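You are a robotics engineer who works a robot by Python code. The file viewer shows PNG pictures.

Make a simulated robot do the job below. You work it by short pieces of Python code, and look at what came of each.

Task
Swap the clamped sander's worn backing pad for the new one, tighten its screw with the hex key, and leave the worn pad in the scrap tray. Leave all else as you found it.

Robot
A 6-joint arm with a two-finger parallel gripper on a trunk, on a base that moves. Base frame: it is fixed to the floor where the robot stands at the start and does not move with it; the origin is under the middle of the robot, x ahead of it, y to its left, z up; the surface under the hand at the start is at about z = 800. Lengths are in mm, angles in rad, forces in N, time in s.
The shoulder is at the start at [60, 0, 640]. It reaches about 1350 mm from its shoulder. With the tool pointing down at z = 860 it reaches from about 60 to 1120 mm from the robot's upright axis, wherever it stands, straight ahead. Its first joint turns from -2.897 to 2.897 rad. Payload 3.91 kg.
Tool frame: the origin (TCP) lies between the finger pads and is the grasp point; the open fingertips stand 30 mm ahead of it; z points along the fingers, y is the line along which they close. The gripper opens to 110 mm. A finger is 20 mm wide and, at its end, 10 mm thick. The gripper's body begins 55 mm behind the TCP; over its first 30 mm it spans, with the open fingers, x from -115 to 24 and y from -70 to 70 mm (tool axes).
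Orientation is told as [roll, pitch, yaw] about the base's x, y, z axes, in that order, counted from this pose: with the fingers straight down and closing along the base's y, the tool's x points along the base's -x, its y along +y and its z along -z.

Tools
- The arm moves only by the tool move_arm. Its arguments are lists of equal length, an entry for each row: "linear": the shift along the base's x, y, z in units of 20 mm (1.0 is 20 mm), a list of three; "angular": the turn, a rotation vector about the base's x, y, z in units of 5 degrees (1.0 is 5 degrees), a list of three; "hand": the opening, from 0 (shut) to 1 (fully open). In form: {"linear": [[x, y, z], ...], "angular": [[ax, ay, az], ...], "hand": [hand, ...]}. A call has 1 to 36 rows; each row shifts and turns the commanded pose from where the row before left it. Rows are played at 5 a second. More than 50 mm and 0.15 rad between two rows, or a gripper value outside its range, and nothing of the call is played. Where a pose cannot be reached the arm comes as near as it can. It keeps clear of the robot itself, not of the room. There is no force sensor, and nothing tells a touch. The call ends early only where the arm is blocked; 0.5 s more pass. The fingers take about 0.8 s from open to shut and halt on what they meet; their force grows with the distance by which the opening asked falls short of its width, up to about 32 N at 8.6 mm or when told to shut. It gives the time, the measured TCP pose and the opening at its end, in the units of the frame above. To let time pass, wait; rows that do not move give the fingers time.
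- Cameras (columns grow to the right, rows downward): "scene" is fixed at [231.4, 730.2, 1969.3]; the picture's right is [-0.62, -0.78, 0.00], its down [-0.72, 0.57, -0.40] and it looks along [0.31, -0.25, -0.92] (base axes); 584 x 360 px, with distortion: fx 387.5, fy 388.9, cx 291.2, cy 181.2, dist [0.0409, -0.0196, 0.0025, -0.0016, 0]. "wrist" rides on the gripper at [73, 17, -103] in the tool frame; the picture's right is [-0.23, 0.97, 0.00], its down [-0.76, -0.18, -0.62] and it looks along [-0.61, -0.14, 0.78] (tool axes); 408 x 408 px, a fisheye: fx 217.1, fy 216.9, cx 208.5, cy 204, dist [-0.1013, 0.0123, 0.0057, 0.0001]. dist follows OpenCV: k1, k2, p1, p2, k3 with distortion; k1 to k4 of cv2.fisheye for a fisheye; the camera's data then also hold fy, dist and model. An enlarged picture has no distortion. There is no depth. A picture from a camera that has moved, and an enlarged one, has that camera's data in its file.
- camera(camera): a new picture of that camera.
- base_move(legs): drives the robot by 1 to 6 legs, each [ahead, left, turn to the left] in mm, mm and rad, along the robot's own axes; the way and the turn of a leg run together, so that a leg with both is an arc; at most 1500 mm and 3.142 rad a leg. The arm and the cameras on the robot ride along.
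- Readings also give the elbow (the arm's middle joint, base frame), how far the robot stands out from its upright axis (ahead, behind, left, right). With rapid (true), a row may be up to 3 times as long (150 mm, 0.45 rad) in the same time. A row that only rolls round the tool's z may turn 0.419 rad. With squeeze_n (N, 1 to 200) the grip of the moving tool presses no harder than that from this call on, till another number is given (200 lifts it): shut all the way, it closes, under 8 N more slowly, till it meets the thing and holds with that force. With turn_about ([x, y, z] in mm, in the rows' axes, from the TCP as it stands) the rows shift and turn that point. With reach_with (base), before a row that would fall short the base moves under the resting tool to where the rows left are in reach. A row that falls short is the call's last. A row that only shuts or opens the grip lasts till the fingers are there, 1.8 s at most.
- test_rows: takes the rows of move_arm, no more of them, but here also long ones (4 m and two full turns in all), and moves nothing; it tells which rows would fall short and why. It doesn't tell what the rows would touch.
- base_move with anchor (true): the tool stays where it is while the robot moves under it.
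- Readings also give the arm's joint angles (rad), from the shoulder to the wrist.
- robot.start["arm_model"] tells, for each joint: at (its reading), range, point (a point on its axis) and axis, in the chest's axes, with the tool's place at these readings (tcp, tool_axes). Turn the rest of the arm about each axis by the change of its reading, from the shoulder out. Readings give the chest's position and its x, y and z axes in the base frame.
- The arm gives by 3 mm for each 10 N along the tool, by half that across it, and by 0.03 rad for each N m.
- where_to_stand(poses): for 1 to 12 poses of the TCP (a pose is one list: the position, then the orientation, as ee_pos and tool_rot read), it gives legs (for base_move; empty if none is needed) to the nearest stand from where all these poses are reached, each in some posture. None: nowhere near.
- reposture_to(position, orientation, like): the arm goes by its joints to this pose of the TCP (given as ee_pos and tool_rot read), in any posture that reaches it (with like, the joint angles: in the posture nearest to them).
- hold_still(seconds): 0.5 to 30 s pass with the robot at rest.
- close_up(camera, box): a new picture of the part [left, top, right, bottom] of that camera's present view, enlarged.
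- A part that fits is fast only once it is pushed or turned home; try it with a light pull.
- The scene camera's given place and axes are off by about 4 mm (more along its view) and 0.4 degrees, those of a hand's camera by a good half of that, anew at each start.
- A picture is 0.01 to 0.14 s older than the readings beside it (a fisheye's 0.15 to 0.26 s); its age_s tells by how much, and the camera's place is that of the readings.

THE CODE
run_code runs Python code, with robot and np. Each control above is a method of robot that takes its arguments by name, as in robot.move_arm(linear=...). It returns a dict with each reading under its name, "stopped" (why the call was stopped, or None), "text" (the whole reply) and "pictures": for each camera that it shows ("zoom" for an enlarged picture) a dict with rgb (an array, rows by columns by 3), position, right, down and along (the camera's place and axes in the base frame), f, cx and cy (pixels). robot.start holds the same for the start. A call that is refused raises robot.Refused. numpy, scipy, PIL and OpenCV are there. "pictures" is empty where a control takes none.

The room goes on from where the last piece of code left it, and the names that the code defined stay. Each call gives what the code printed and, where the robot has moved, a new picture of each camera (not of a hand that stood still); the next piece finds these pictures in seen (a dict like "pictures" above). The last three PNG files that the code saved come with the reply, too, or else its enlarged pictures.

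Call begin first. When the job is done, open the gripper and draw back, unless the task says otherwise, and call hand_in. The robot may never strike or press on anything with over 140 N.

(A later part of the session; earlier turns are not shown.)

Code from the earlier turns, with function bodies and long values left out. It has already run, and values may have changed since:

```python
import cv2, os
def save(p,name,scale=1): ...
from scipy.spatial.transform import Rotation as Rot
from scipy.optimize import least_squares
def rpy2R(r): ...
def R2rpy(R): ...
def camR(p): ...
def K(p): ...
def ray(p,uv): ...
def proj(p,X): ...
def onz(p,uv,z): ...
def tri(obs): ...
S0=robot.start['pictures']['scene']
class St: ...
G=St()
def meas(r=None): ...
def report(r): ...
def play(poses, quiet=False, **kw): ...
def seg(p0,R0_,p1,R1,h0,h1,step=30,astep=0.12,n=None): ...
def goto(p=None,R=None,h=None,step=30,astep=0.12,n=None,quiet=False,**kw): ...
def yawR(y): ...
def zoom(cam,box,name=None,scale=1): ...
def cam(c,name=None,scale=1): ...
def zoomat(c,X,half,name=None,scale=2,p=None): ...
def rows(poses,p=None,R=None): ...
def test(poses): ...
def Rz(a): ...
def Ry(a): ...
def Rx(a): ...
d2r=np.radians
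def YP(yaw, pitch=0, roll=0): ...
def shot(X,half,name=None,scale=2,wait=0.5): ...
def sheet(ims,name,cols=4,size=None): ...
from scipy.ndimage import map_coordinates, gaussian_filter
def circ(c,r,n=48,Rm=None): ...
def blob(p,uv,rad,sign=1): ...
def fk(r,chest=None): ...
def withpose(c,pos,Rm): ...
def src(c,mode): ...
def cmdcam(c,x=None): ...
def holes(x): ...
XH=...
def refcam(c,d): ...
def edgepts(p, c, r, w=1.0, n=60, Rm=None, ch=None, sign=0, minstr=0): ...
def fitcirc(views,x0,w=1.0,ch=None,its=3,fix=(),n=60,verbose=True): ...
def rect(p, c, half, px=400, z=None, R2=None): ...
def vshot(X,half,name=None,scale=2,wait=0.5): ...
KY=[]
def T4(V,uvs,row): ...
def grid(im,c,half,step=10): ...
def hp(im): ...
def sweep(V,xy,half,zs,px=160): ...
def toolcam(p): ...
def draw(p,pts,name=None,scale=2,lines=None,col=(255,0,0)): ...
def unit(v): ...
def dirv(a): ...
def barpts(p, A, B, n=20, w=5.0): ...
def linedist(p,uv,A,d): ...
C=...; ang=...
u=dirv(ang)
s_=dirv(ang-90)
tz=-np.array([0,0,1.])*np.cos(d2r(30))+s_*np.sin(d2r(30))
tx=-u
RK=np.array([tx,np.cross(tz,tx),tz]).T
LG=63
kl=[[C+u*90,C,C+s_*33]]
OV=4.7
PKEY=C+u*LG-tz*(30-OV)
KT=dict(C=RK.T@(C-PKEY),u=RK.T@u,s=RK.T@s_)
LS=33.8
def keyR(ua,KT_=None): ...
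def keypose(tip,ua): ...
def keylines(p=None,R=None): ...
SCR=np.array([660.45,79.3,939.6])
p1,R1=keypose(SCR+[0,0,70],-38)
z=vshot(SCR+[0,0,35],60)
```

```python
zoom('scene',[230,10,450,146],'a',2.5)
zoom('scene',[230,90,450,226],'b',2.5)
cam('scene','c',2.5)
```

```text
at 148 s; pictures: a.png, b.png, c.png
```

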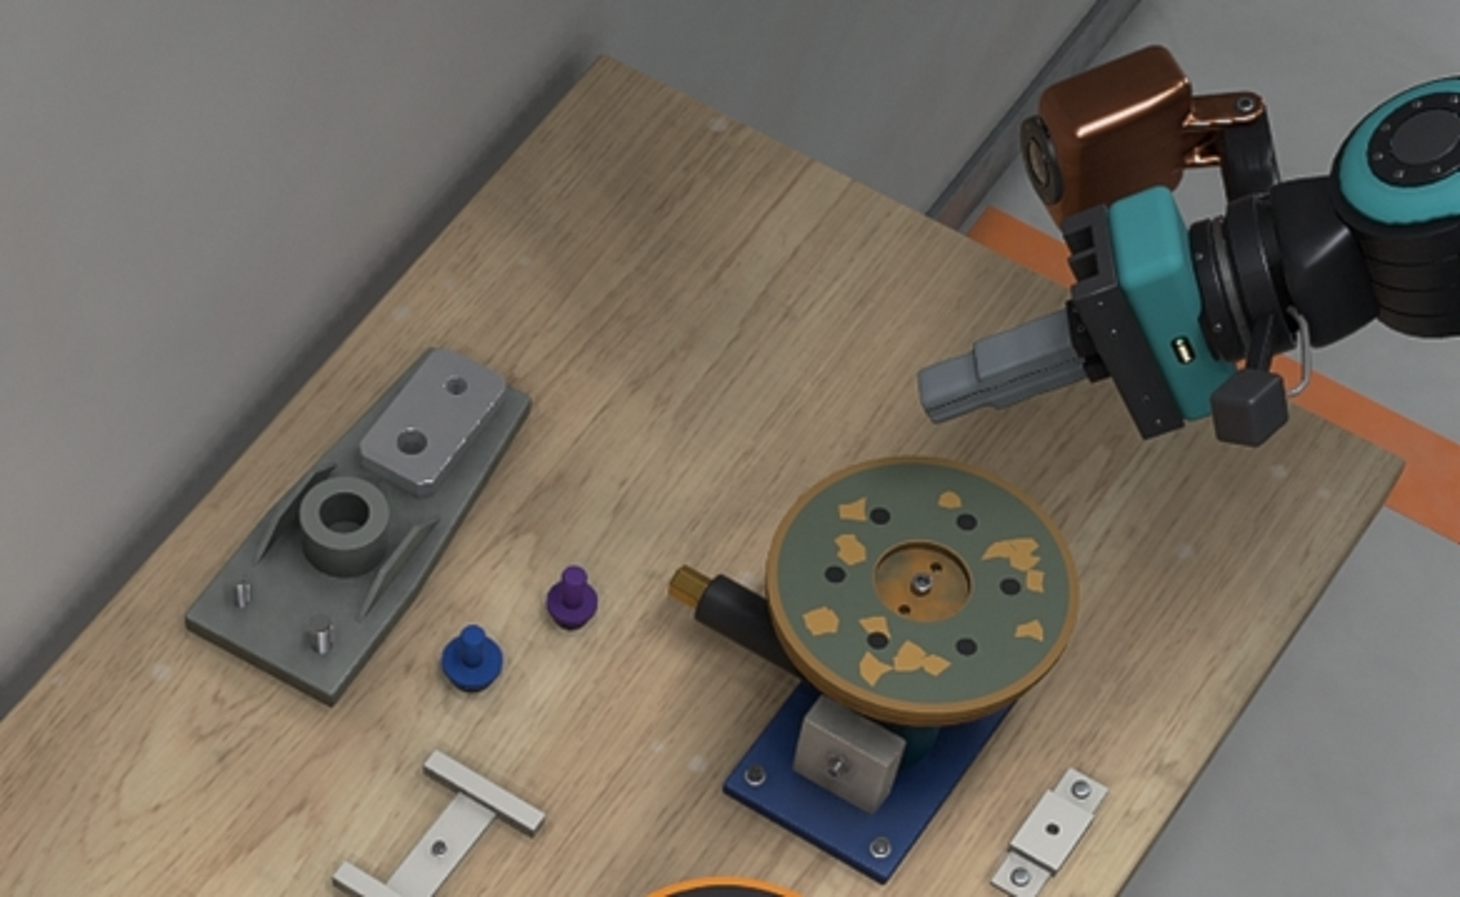

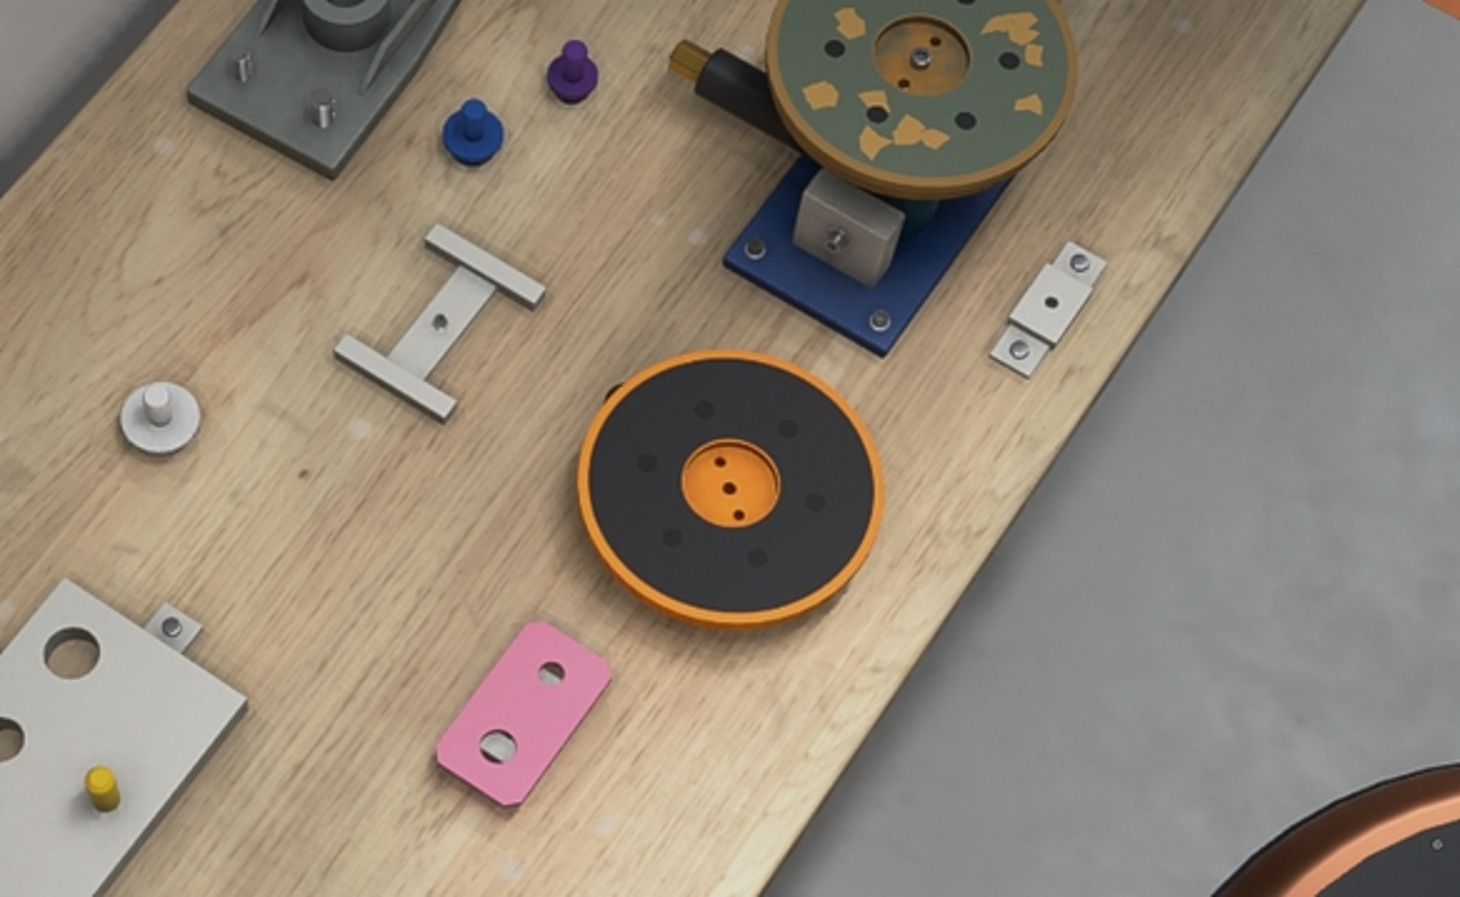

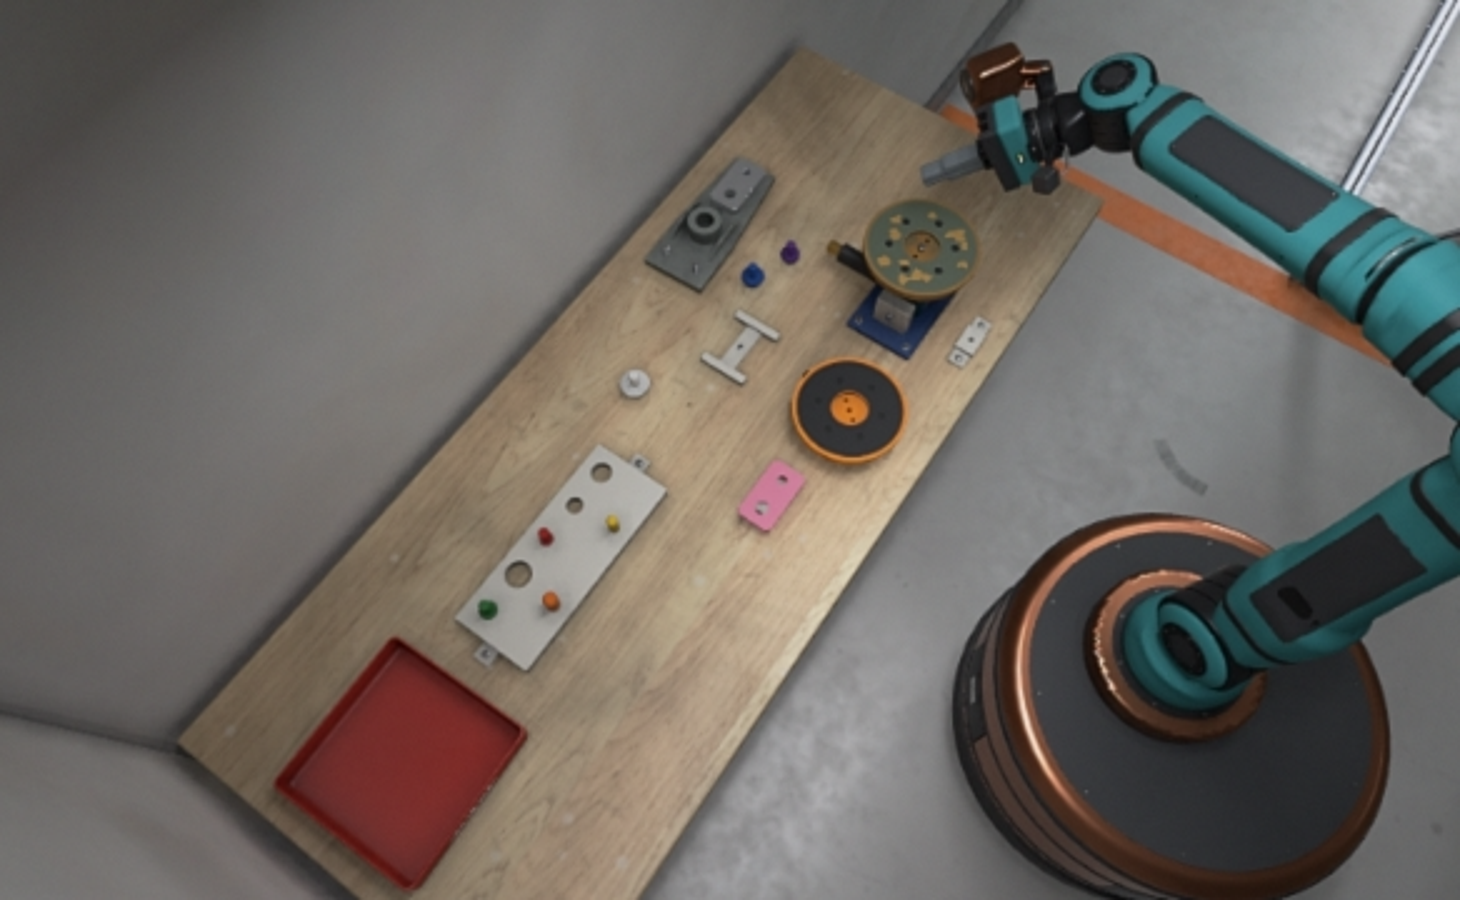

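```python
goto(G.p+[0,0,50],h=0.3,quiet=True)
goto([720,200,1050],YP(60),quiet=True)
goto([700,275,900],YP(165,0))
k1=vshot([635,275,803],70,'a',2)
goto([690,300,880],YP(175,20))
k2=vshot([635,275,803],70,'b',2)
```

```text
t 157.0 pos [698.4, 275.2, 902.9] rot [0.005, 0.0, 2.878] gap 33.3 j [-0.408, 0.182, 0.0, 1.665, -0.005, 1.295, -2.47] stop None | err [-1.6  0.2  2.9]
t 159.0 pos [688.3, 299.9, 882.0] rot [0.001, -0.347, 3.053] gap 33.3 j [-0.4, 0.293, 0.0, 1.573, 0.157, 1.58, -2.679] stop None | err [-1.7 -0.1  2. ]
at 159 s; pictures: scene, wrist, a.png, b.png
```

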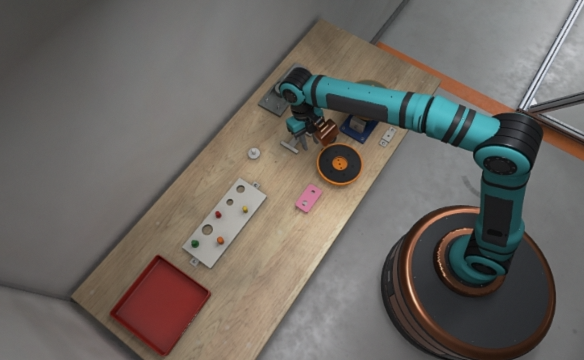

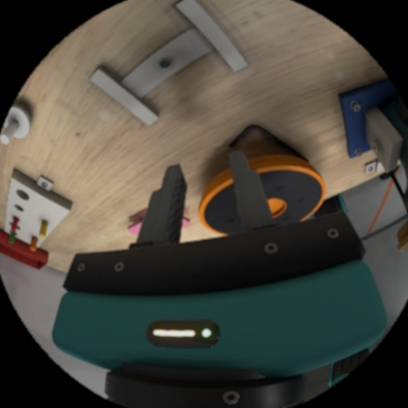

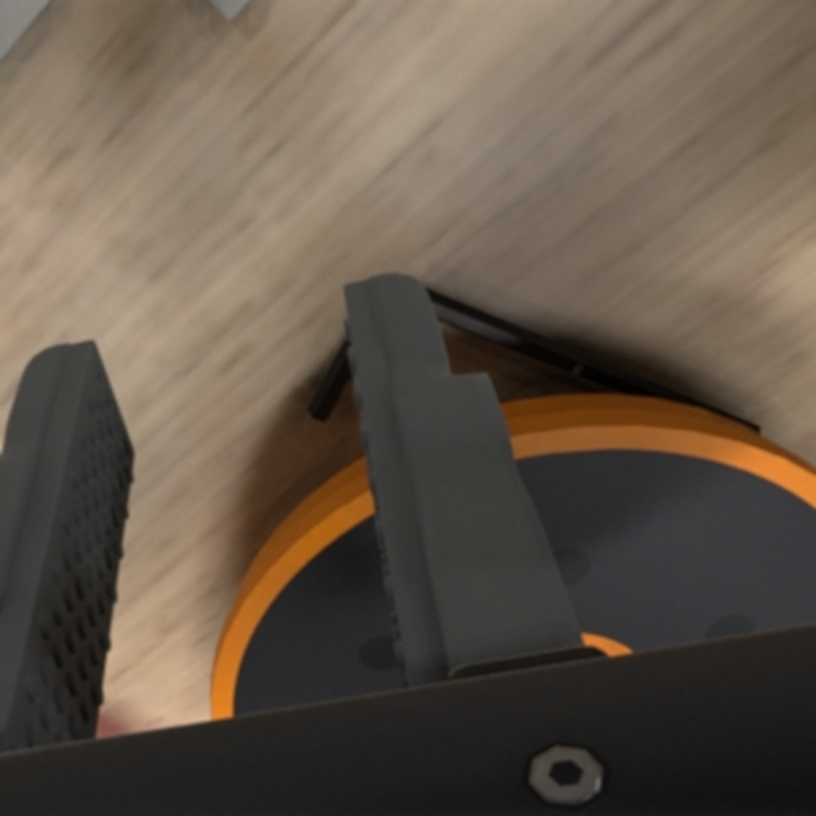

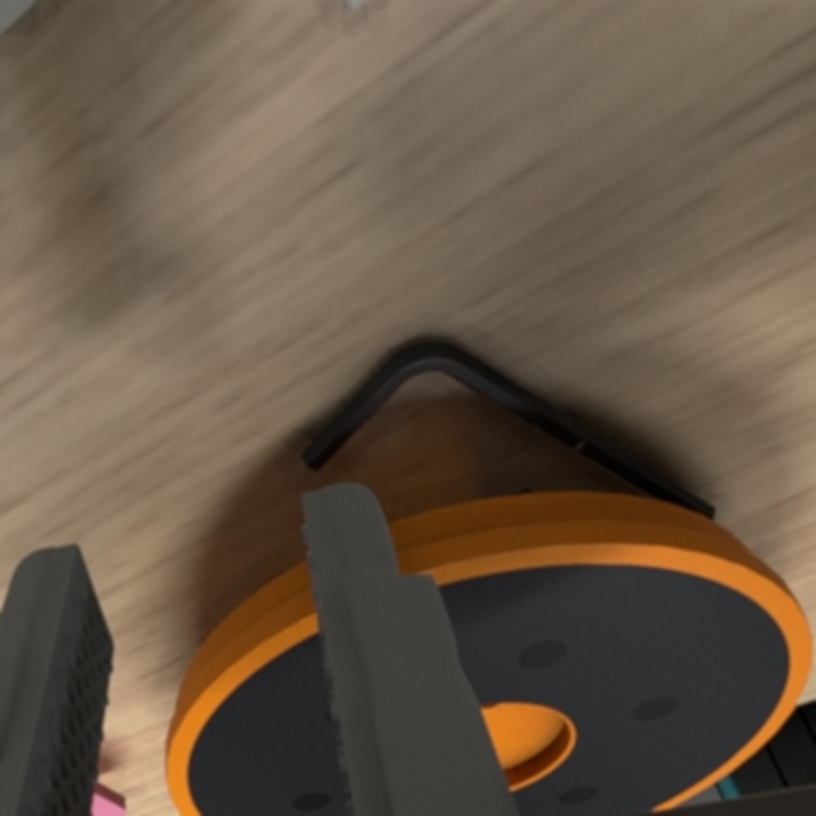

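```python
goto([690,262,880],YP(170,25),h=1)
k3=vshot([645,255,803],75)
goto([680,235,880],YP(185,10),h=1)
k4=vshot([645,255,803],75)
c=[645,255,802.8]
def ov(im,c,half):
    im=grid(im,c,half);px=im.shape[0];k=px/2/half
    cv2.circle(im,(int((576.05-c[0]+half)*k),int((c[1]+half-262.5)*k)),int(75*k),(255,0,0),1);return im
sheet([ov(rect(v,c,65,780),c,65) for v in (k1,k2,k3,k4)],'a.png',2)
```

```text
t 160.4 pos [687.6, 261.8, 881.2] rot [0.001, -0.434, 2.972] gap 109.9 j [-0.333, 0.293, 0.0, 1.588, 0.204, 1.642, -2.662] stop None | err [-2.4 -0.2  1.2]
t 162.3 pos [678.5, 235.7, 880.9] rot [0.002, -0.178, -3.056] gap 109.9 j [-0.349, 0.192, 0.0, 1.695, 0.045, 1.422, -2.889] stop None | err [-1.5  0.7  0.9]
at 163 s; pictures: scene, wrist, a.png
```

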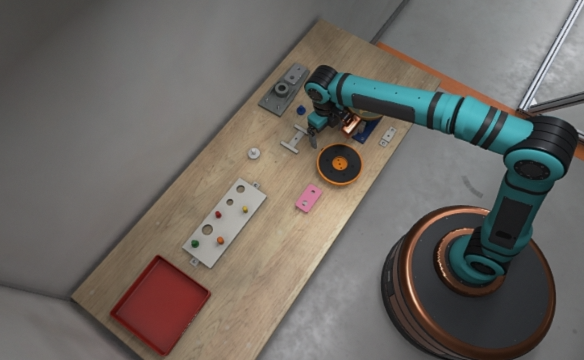

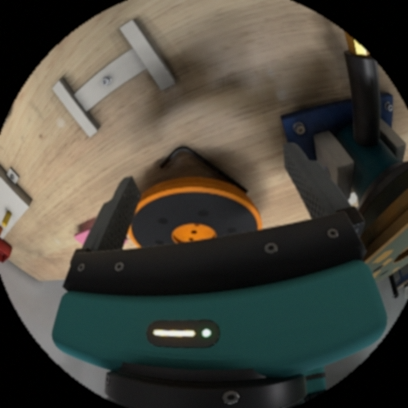

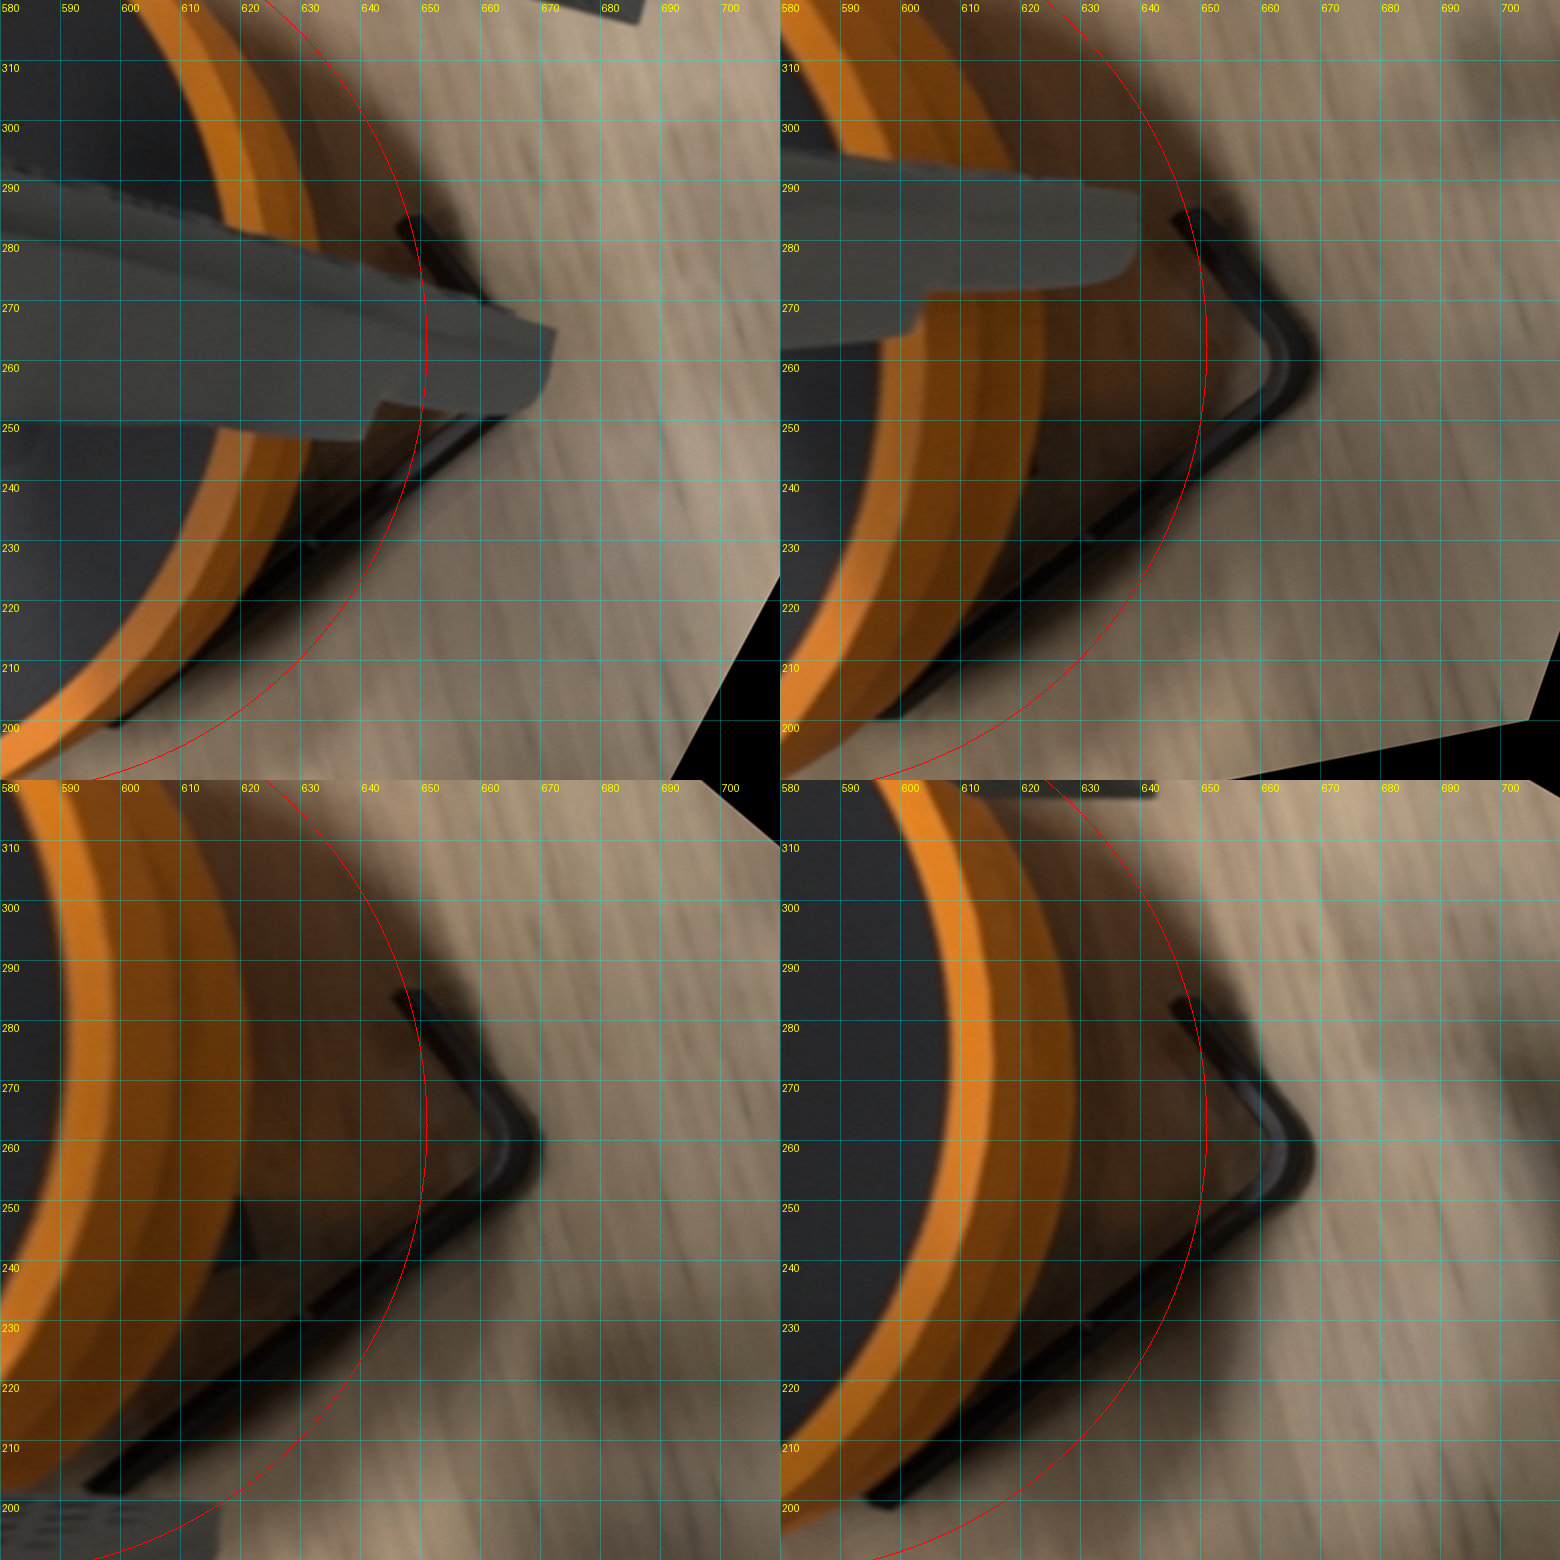

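```python
def boxpts(x,y,z,d=4):
    ax=[np.linspace(a,b,max(2,int(abs(b-a)/d)+1)) for a,b in (x,y,z)]
    P=np.array(np.meshgrid(*ax)).reshape(3,-1).T
    m=np.zeros(len(P),bool)
    for k,(a,b) in enumerate((x,y,z)): m|=(P[:,k]==a)|(P[:,k]==b)
    return P[m]
def gripper(g):
    h=g/2;parts={}
    parts['finger']=np.vstack([boxpts((-10,10),(s*h,s*(h+t)),zz,2) for s in(1,-1) for t,zz in((10,(8,30)),(15,(-25,8)),(18,(-55,-25)))])
    parts['body']=boxpts((-24,24),(-56,56),(-110,-55))
    parts['wrist']=boxpts((-42,42),(-42,42),(-250,-110),8)
    parts['cam']=boxpts((50,102),(-5,45),(-145,-85))
    parts['brown']=boxpts((-120,-60),(-40,40),(-160,-55),6)
    return parts
def dcyl(P,c,r,z0,z1):
    a=np.hypot(P[:,0]-c[0],P[:,1]-c[1])-r;b=np.maximum(z0-P[:,2],P[:,2]-z1)
    return np.where((a<0)&(b<0),np.maximum(a,b),np.hypot(np.maximum(a,0),np.maximum(b,0)))
OB={'newpad':((576.05,262.5),75,826,842.2),'sanderpad':((660.4,79.3),75,924,940),'shroud':((660.4,79.3),52,880,912),'sbody':((660.4,79.3),55,800,880)}
for k,uv in {'blue':(301,110),'purple':(316,101),'white':(254,153),'brass':(334,100),'cast1':(280,116),'cast2':(310,69),'pink':(308,198)}.items(): print(k,onz(S0,uv,815 if k!='brass' else 840), )
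print('ref rest',onz(S0,(296,139),808),'park',onz(S0,(388,135.5),807))
def clear(p,R,g,skip=()):
    out={}
    for n,P in gripper(g).items():
        W=p+P@R.T;d={'table':(W[:,2]-800.3).min()}
        for k,o in OB.items():
            if k not in skip: d[k]=dcyl(W,*o).min()
        out[n]={k:round(float(v),1) for k,v in d.items() if v<25}
    return {k:v for k,v in out.items() if v}
C2=np.array([668,258,802.8]);u2=dirv(218);s2=dirv(128)
def lowcorner(P,R,z=800.6):
    # TCP such that the lowest tip edge (tool x=+10) sits at P (xy) and height z
    return np.array([P[0],P[1],z])-R@[10,0,30]
for nm,P,yaw in [('long',C2+u2*16,218),('long',C2+u2*20,218),('short',C2+s2*14,128),('short',C2+s2*10,128)]:
    for pit in (20,30,40):
        R=YP(yaw,pit);print(nm,pit,clear(lowcorner(P,R),R,12))
```

```text
blue [818.387 218.454 815.   ]
purple [814.467 152.597 815.   ]
white [784.233 449.514 815.   ]
brass [765.81  113.198 840.   ]
cast1 [844.942 291.773 815.   ]
cast2 [936.973  78.896 815.   ]
pink [547.008 410.378 815.   ]
ref rest [741.373 303.022 808.   ] park [555.014  46.032 807.   ]
long 20 {'finger': {'table': 0.3, 'newpad': -7.9}, 'brown': {'sanderpad': 21.4}}
long 30 {'finger': {'table': 0.3, 'newpad': -8.0}}
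long 40 {'finger': {'table': 0.3, 'newpad': -7.4}}
long 20 {'finger': {'table': 0.3, 'newpad': -7.9}, 'brown': {'sanderpad': 21.2}}
long 30 {'finger': {'table': 0.3, 'newpad': -8.0}, 'brown': {'sanderpad': 24.6}}
long 40 {'finger': {'table': 0.3, 'newpad': -7.8}}
short 20 {'finger': {'table': 0.3, 'newpad': -7.9}, 'wrist': {'sanderpad': 23.1}, 'cam': {'sanderpad': -3.9, 'shroud': 20.0, 'sbody': 19.7}}
short 30 {'finger': {'table': 0.3, 'newpad': -8.0}, 'body': {'sanderpad': 18.2}, 'wrist': {'sanderpad': 5.8}, 'cam': {'sanderpad': -1.8, 'shroud': 19.0, 'sbody': 16.0}}
short 40 {'finger': {'table': 0.3, 'newpad': -6.9}, 'body': {'sanderpad': 18.1}, 'wrist': {'sanderpad': -1.0, 'shroud': 23.4}, 'cam': {'sanderpad': 15.1, 'shroud': 19.0, 'sbody': 16.0}}
short 20 {'finger': {'table': 0.3, 'newpad': -7.9}, 'wrist': {'sanderpad': 20.6}, 'cam': {'sanderpad': -4.0, 'shroud': 19.5, 'sbody': 18.5}}
short 30 {'finger': {'table': 0.3, 'newpad': -7.2}, 'body': {'sanderpad': 15.7}, 'wrist': {'sanderpad': 4.3}, 'cam': {'sanderpad': -2.2, 'shroud': 19.0, 'sbody': 16.0}}
short 40 {'finger': {'table': 0.3, 'newpad': -5.0}, 'body': {'sanderpad': 15.9, 'shroud': 23.3}, 'wrist': {'sanderpad': -1.0, 'shroud': 22.7}, 'cam': {'sanderpad': 15.1, 'shroud': 19.0, 'sbody': 16.0}}
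at 163 s; pictures: none, as the robot has not moved
```

```python
def hookpose(xy,z=801.3,yaw=80,lean=38,g=90):
    R=YP(yaw,0,lean)
    if (R@[0,1,0])[2]<0: R=YP(yaw,0,-lean)
    return np.array([*xy,z])-R@[0,-(g/2+10),30],R
for xy,z in [((672,256),830),((649,259),801.3),((680,243),801.3),((710,228),801.3)]:
    p,R=hookpose(xy,z);print(p,R[:,2],clear(p,R,90))
test([hookpose((690,256),900)+(.8,),hookpose((649,259))+(.8,),hookpose((710,228))+(.8,)])
goto(G.p+[20,40,80],quiet=True)
p,R=hookpose((649,259));goto(p-R[:,2]*50+[0,0,30],R,h=90/110,quiet=True);goto(p-R[:,2]*20,step=12)
z=vshot([655,258,803],60,'a')
zoomat('scene',[655,258,820],30,'b',2)
```

```text
[647.507 260.319 887.502] [-0.606  0.107 -0.788] {'finger': {'newpad': 12.7}, 'cam': {'sanderpad': 11.4}}
[624.507 263.319 858.802] [-0.606  0.107 -0.788] {'finger': {'table': 1.0, 'newpad': 3.3}, 'cam': {'sanderpad': -2.0, 'shroud': 24.3}}
[655.507 247.319 858.802] [-0.606  0.107 -0.788] {'finger': {'table': 1.0, 'newpad': 20.7}, 'cam': {'sanderpad': -7.6, 'shroud': 18.0}}
[685.507 232.319 858.802] [-0.606  0.107 -0.788] {'finger': {'table': 1.0, 'newpad': 20.7}, 'cam': {'sanderpad': -7.0}}
every row is in reach
t 169.8 pos [635.1, 260.1, 875.0] rot [0.668, 0.002, 1.398] gap 90.2 j [-0.328, 0.281, 0.0, 1.662, 0.307, 1.789, -1.096] stop None | err [-1.5 -1.1  0.4]
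at 170 s; pictures: scene, wrist, a.png, b.png
```

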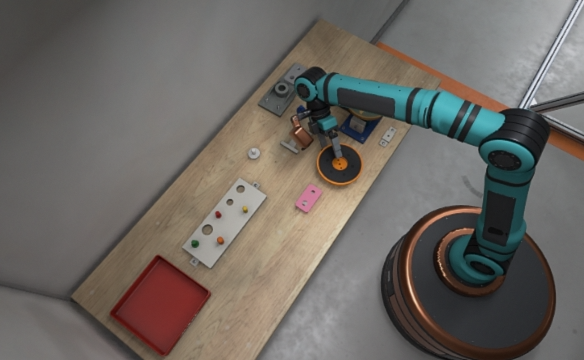

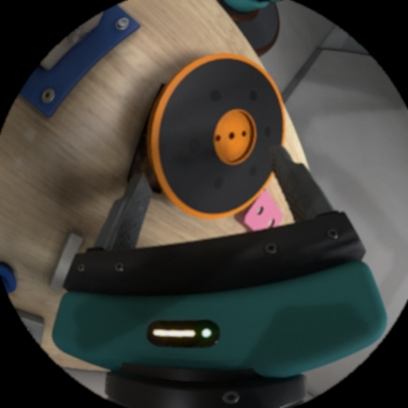

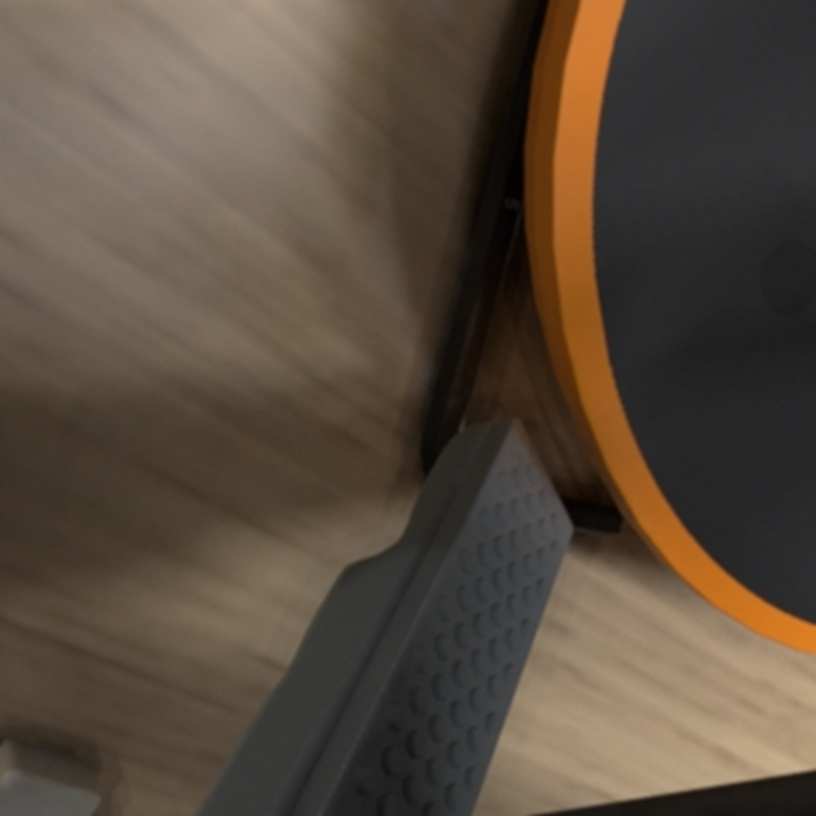

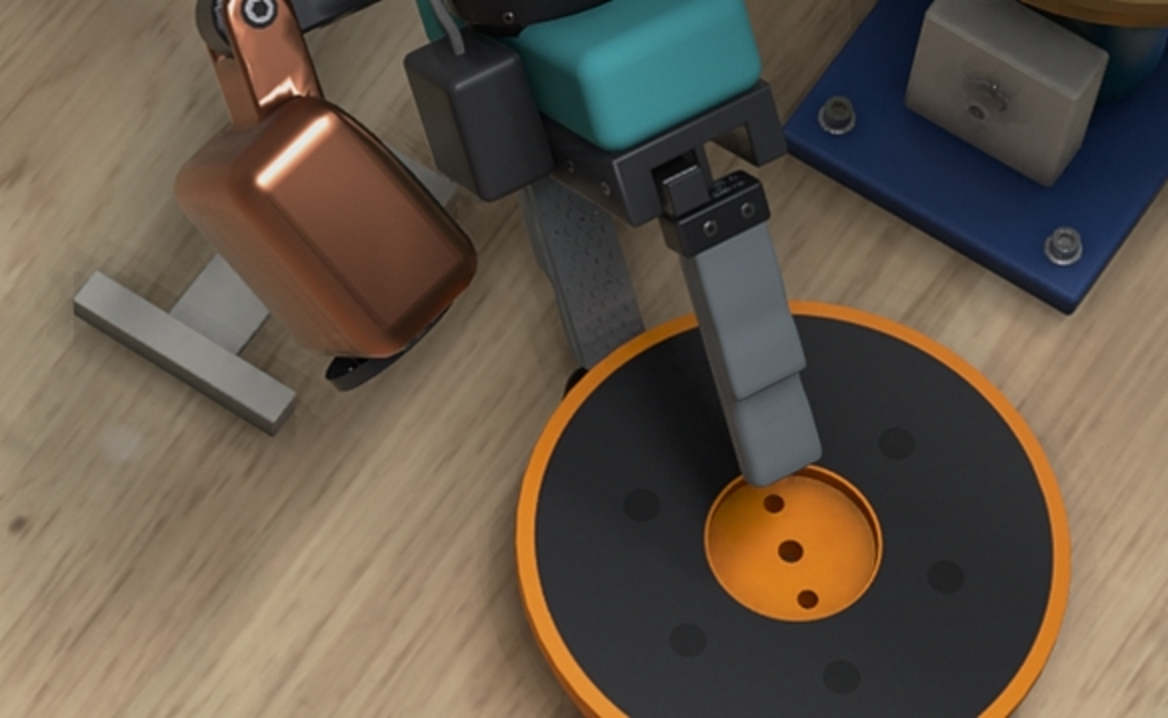

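```python
def hookpose(xy,z=800.6,yaw=80,lean=38,g=90,pit=0):
    R=YP(yaw,pit,lean)
    if (R@[0,1,0])[2]<0: R=YP(yaw,pit,-lean)
    return np.array([*xy,z])-R@[0,-(g/2+10),30],R
for yaw,lean in [(80,45),(90,45),(100,45),(110,45),(120,45)]:
  print(yaw,lean)
  for xy in [(649,259),(680,248),(710,235)]:
    p,R=hookpose(xy,yaw=yaw,lean=lean,g=110);print('  ',clear(p,R,110))
```

```text
80 45
   {'finger': {'table': 0.3, 'newpad': 6.2}, 'cam': {'sanderpad': -2.0, 'shroud': 24.4}}
   {'finger': {'table': 0.3}, 'cam': {'sanderpad': -4.5, 'shroud': 24.8}}
   {'finger': {'table': 0.3}, 'cam': {'sanderpad': 0.5}}
90 45
   {'finger': {'table': 0.3, 'newpad': 6.5}, 'cam': {'sanderpad': 3.7}}
   {'finger': {'table': 0.3}, 'cam': {'sanderpad': 3.8}}
   {'finger': {'table': 0.3}, 'cam': {'sanderpad': 12.2}}
100 45
   {'finger': {'table': 0.3, 'newpad': 5.5}, 'cam': {'sanderpad': 12.0}}
   {'finger': {'table': 0.3}, 'cam': {'sanderpad': 15.4}}
   {'finger': {'table': 0.3}, 'cam': {'sanderpad': 24.4}}
110 45
   {'finger': {'table': 0.3, 'newpad': 4.1}, 'cam': {'sanderpad': 22.6}}
   {'finger': {'table': 0.3}}
   {'finger': {'table': 0.3}}
120 45
   {'finger': {'table': 0.3, 'newpad': 2.6}}
   {'finger': {'table': 0.3}}
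   {'finger': {'table': 0.3}}
at 170 s; pictures: none, as the robot has not moved
```

```python
HK=dict(yaw=105,lean=45,g=110)
p,R=hookpose((648.5,261),**HK);print(clear(p,R,110),clear(p-R[:,2]*40,R,110))
goto(G.p-G.R[:,2]*25+[5,0,0],quiet=True)
goto(p-R[:,2]*45+[5,0,0],R,h=1,quiet=True);goto(p-R[:,2]*12,step=10,quiet=True);goto(p,step=3)
z=vshot([655,258,803],50,'a')
goto(*hookpose((685,252),**HK),step=4)
z=vshot([665,245,803],70,'b')
zoomat('scene',[670,258,820],30,'c',2)
```

```text
{'finger': {'table': 0.3, 'newpad': 4.7}, 'cam': {'sanderpad': 18.7}} {'finger': {'newpad': 16.4}}
t 174.9 pos [624.7, 253.5, 870.2] rot [0.754, 0.003, 1.782] gap 109.4 j [-0.384, 0.318, 0.0, 1.642, 0.122, 1.922, -1.4] stop None | err [ 0.1 -1.1  2.4]
t 177.9 pos [658.7, 245.1, 871.1] rot [0.764, 0.0, 1.782] gap 108.6 j [-0.356, 0.367, 0.0, 1.573, 0.108, 1.955, -1.426] stop None | err [-2.4 -0.5  3.3]
at 178 s; pictures: scene, wrist, a.png, b.png, c.png
```

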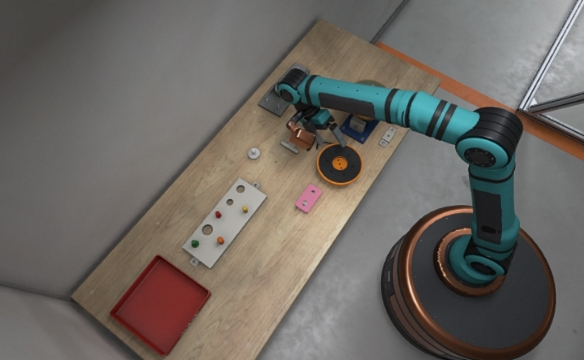

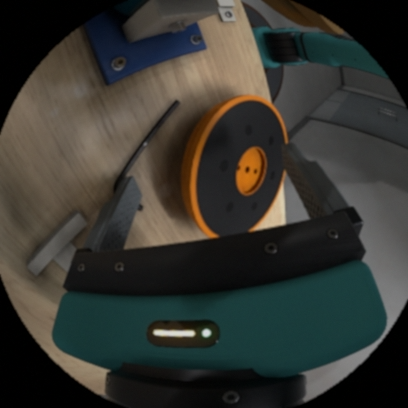

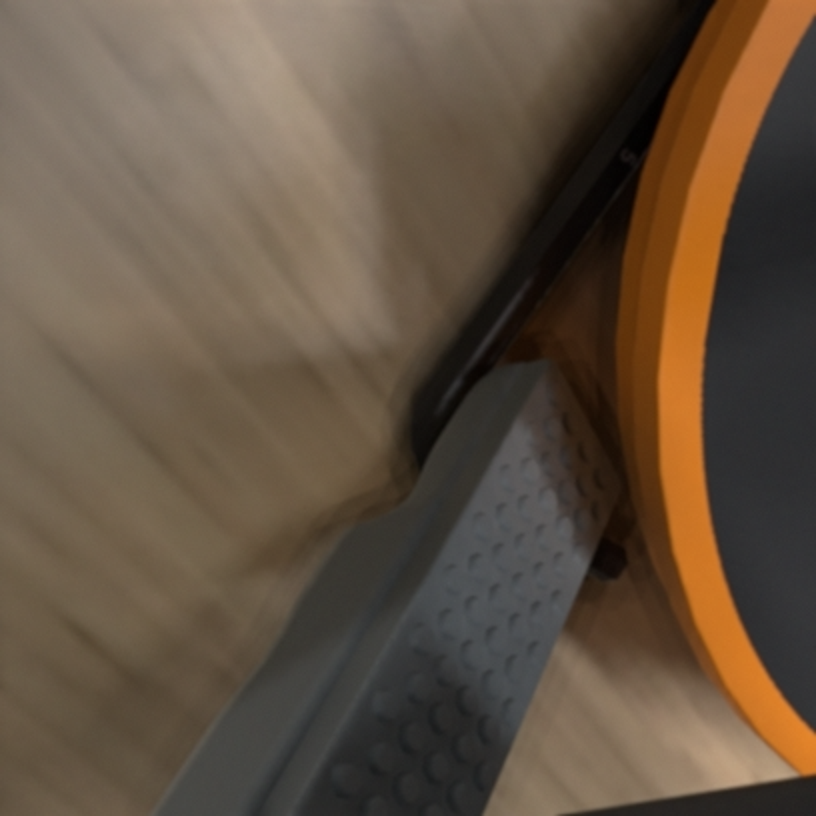

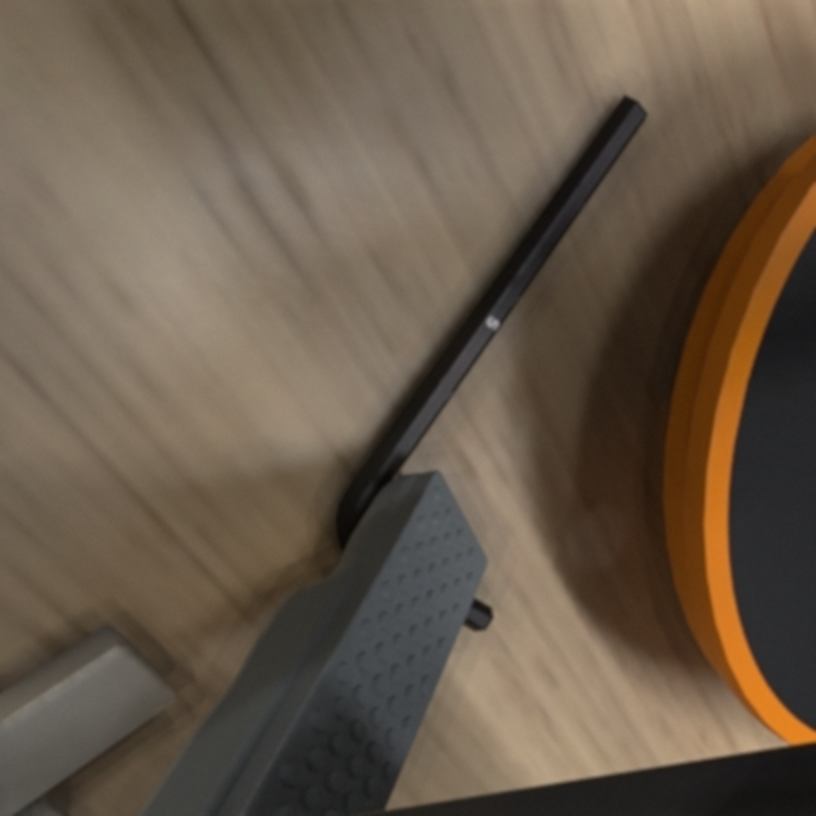

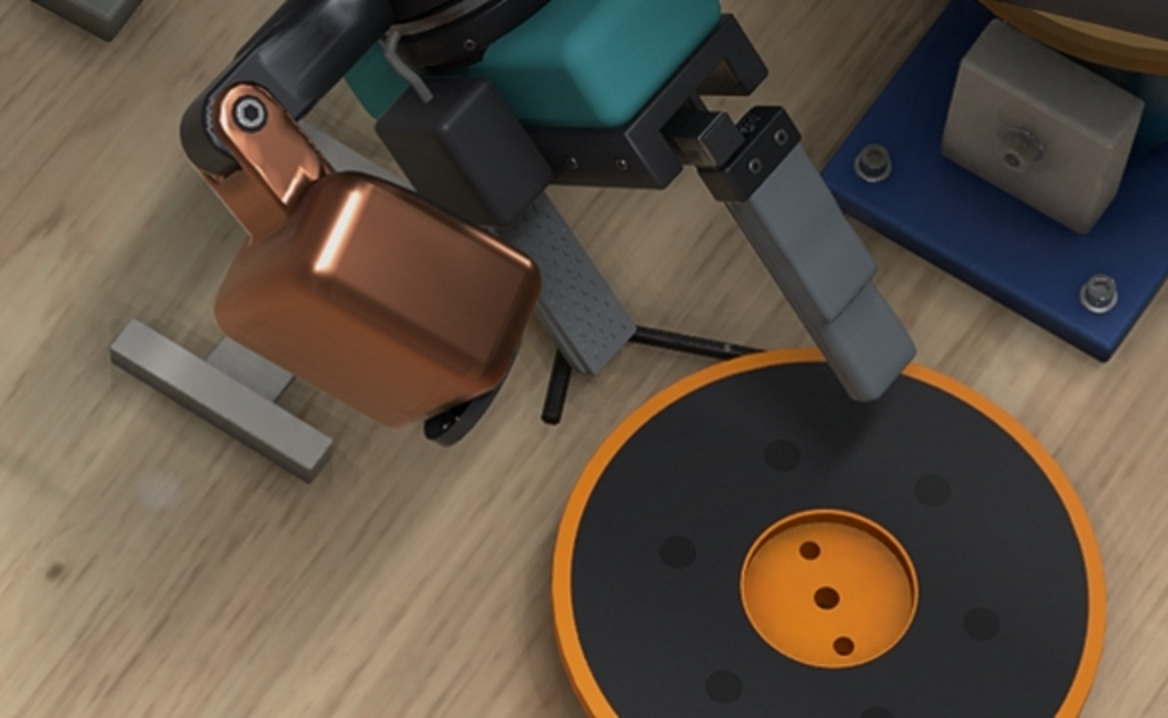

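```python
print(G.last['text'])
def rerr(): 
    p,R=meas();print('pos err',(p-G.p).round(1),'rot err (base, mrad)',(Rot.from_matrix(R@G.R.T).as_rotvec()*1000).round(0))
rerr()
goto(G.p+[-3,0,8],step=4);rerr()
print(G.last['text'])
```

```text
time_s: 178.4
ee_pos: [658.9, 245.2, 871.1]
tool_rot: [0.766, 0.0, 1.782]
finger_gap: 108.5
joint angles: [-0.356, 0.368, 0.0, 1.571, 0.108, 1.957, -1.424]
elbow: [297.4, 89.1, 1175.7]
robot x, y, heading: [-1.6, -3.7, 0.002]
stands out: [862.0, 305.0, 376.0, 305.0]
chest position: [61.7, 0.7, 639.9]
chest axes: [[1.0, 0.0, -0.0034], [0.0, 1.0, -0.0011], [0.0034, 0.0011, 1.0]]
pos err [-2.2 -0.4  3.3] rot err (base, mrad) [  5. -19. -51.]
t 179.4 pos [656.6, 243.5, 875.7] rot [0.765, 0.002, 1.782] gap 110.2 j [-0.356, 0.361, 0.0, 1.573, 0.108, 1.962, -1.422] stop None | err [-1.5 -2.1 -0.1]
pos err [-1.5 -2.1 -0.1] rot err (base, mrad) [  3. -20. -51.]
time_s: 179.4
ee_pos: [656.6, 243.5, 875.7]
tool_rot: [0.765, 0.002, 1.782]
finger_gap: 110.2
joint angles: [-0.356, 0.361, 0.0, 1.573, 0.108, 1.962, -1.422]
elbow: [296.6, 88.3, 1178.7]
joints allow a turn about the tool's z of: [3.84, -1.047]
robot x, y, heading: [-1.5, -3.7, 0.002]
stands out: [860.0, 305.0, 375.0, 305.0]
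chest position: [62.3, 0.8, 639.8]
chest axes: [[1.0, -0.0001, -0.0043], [0.0001, 1.0, -0.0013], [0.0043, 0.0013, 1.0]]
at 179 s; pictures: scene, wrist
```

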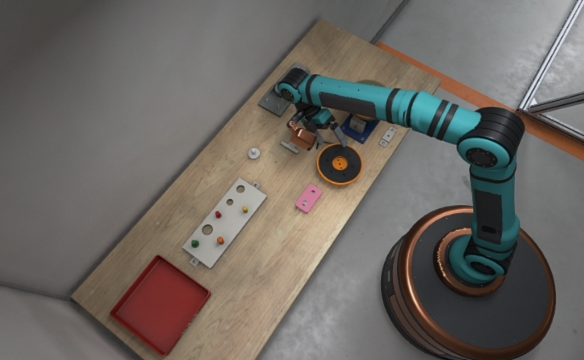

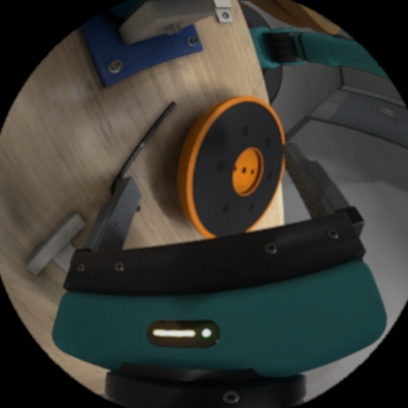

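```python
BIAS=np.array([-1.3,0.7,2.4])
def resync():
    p,R=meas();G.p=p-BIAS;G.R=R
KNOWN=('time_s','ee_pos','tool_rot','finger_gap','joint angles','elbow','joints allow','robot x','stands out','chest')
def play(poses,quiet=False,**kw):
    r=None
    for i in range(0,len(poses),36):
        ch=poses[i:i+36]
        r=robot.move_arm(**rows(ch),**kw)
        G.p,G.R,G.h=np.array(ch[-1][0],float),ch[-1][1],ch[-1][2];G.last=r
        extra=[l for l in r['text'].split('\n') if not l.startswith(KNOWN)]
        p,R=meas(r);ea=np.linalg.norm(Rot.from_matrix(R@G.R.T).as_rotvec());ep=np.linalg.norm(p-BIAS-G.p)
        if extra or r['stopped'] or ea>0.025 or ep>5: print('!!',r['stopped'],extra,'ep %.1f ea %.3f'%(ep,ea))
        if r['stopped']: resync(); report(r); raise RuntimeError('stopped')
    if not quiet: report(r)
    return r
resync()
goto(G.p-G.R[:,2]*20+[0,0,30],quiet=True)
goto([690,260,1000],YP(40),quiet=True)
def padpnp(c,x0=None):
    # actual camera pose from the worn pad's six holes; returns the implied tool pose
    cc=cmdcam(c);H=holes(XH);uv=[]
    for it in range(1):
        for h,u0 in zip(H,proj(cc,H)):
            rad=np.linalg.norm(proj(cc,circ(h,4.5))-u0,axis=1).mean();uv.append(blob(c,u0,rad)[0])
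    uv=np.array(uv)
    def res(d): return np.r_[(proj(refcam(c,d),H)-uv).ravel()/0.3,d[:3]/5,d[3:]/20]
    f=least_squares(res,np.zeros(6),loss='soft_l1');return f.x,np.abs(f.fun[:12]*0.3).max()
D=[]
for yaw,dx,dy in [(0,0,0),(45,0,0),(90,0,0),(-45,0,0),(0,-10,0)]:
    goto([660+dx,80+dy,1010],YP(yaw),quiet=True);c=shot(SCR,64);d,e=padpnp(c);D.append(d);print(d,e);rerr()
print(np.mean(D,0))
```

```text
!! None ['out of reach, approached as far as the arm can: row 2 (row 2: joint 5 at its end (1 is at the shoulder); short by 20.0 mm and 0.0 rad)'] ep 20.8 ea 0.000
!! None [] ep 20.0 ea 0.004
!! None [] ep 20.0 ea 0.008
[ 4.45   1.264  2.863  4.044 65.991 27.885] 14.953206593145069
pos err [ -9.   -0.7 -15.9] rot err (base, mrad) [-6.  5.  4.]
!! None [] ep 19.2 ea 0.006
[ -0.191  -0.688  -1.8    20.69  -14.115  -9.738] 10.411322085821668
pos err [ -8.2   0.6 -15.5] rot err (base, mrad) [-6.  3. -0.]
!! None [] ep 19.4 ea 0.005
[ -2.086  -5.44   -0.146  83.103 -21.039 -11.433] 12.756445016342129
pos err [ -8.2   0.3 -15.8] rot err (base, mrad) [-2. -2.  4.]
!! None [] ep 20.4 ea 0.008
[  -8.452   -1.487   -0.11     6.71  -108.978   14.193] 11.200687604755162
pos err [ -7.   -0.8 -17.1] rot err (base, mrad) [-1.  7.  4.]
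!! None [] ep 18.9 ea 0.005
[ 1.631 -0.475 -2.274  0.616 20.008  5.974] 8.097904971972369
pos err [ -7.2  -1.2 -15.5] rot err (base, mrad) [-1.  5.  1.]
[ -0.929  -1.365  -0.293  23.033 -11.627   5.376]
at 198 s; pictures: scene, wrist, 320_zoom.png, 324_zoom.png, 328_zoom.png
```

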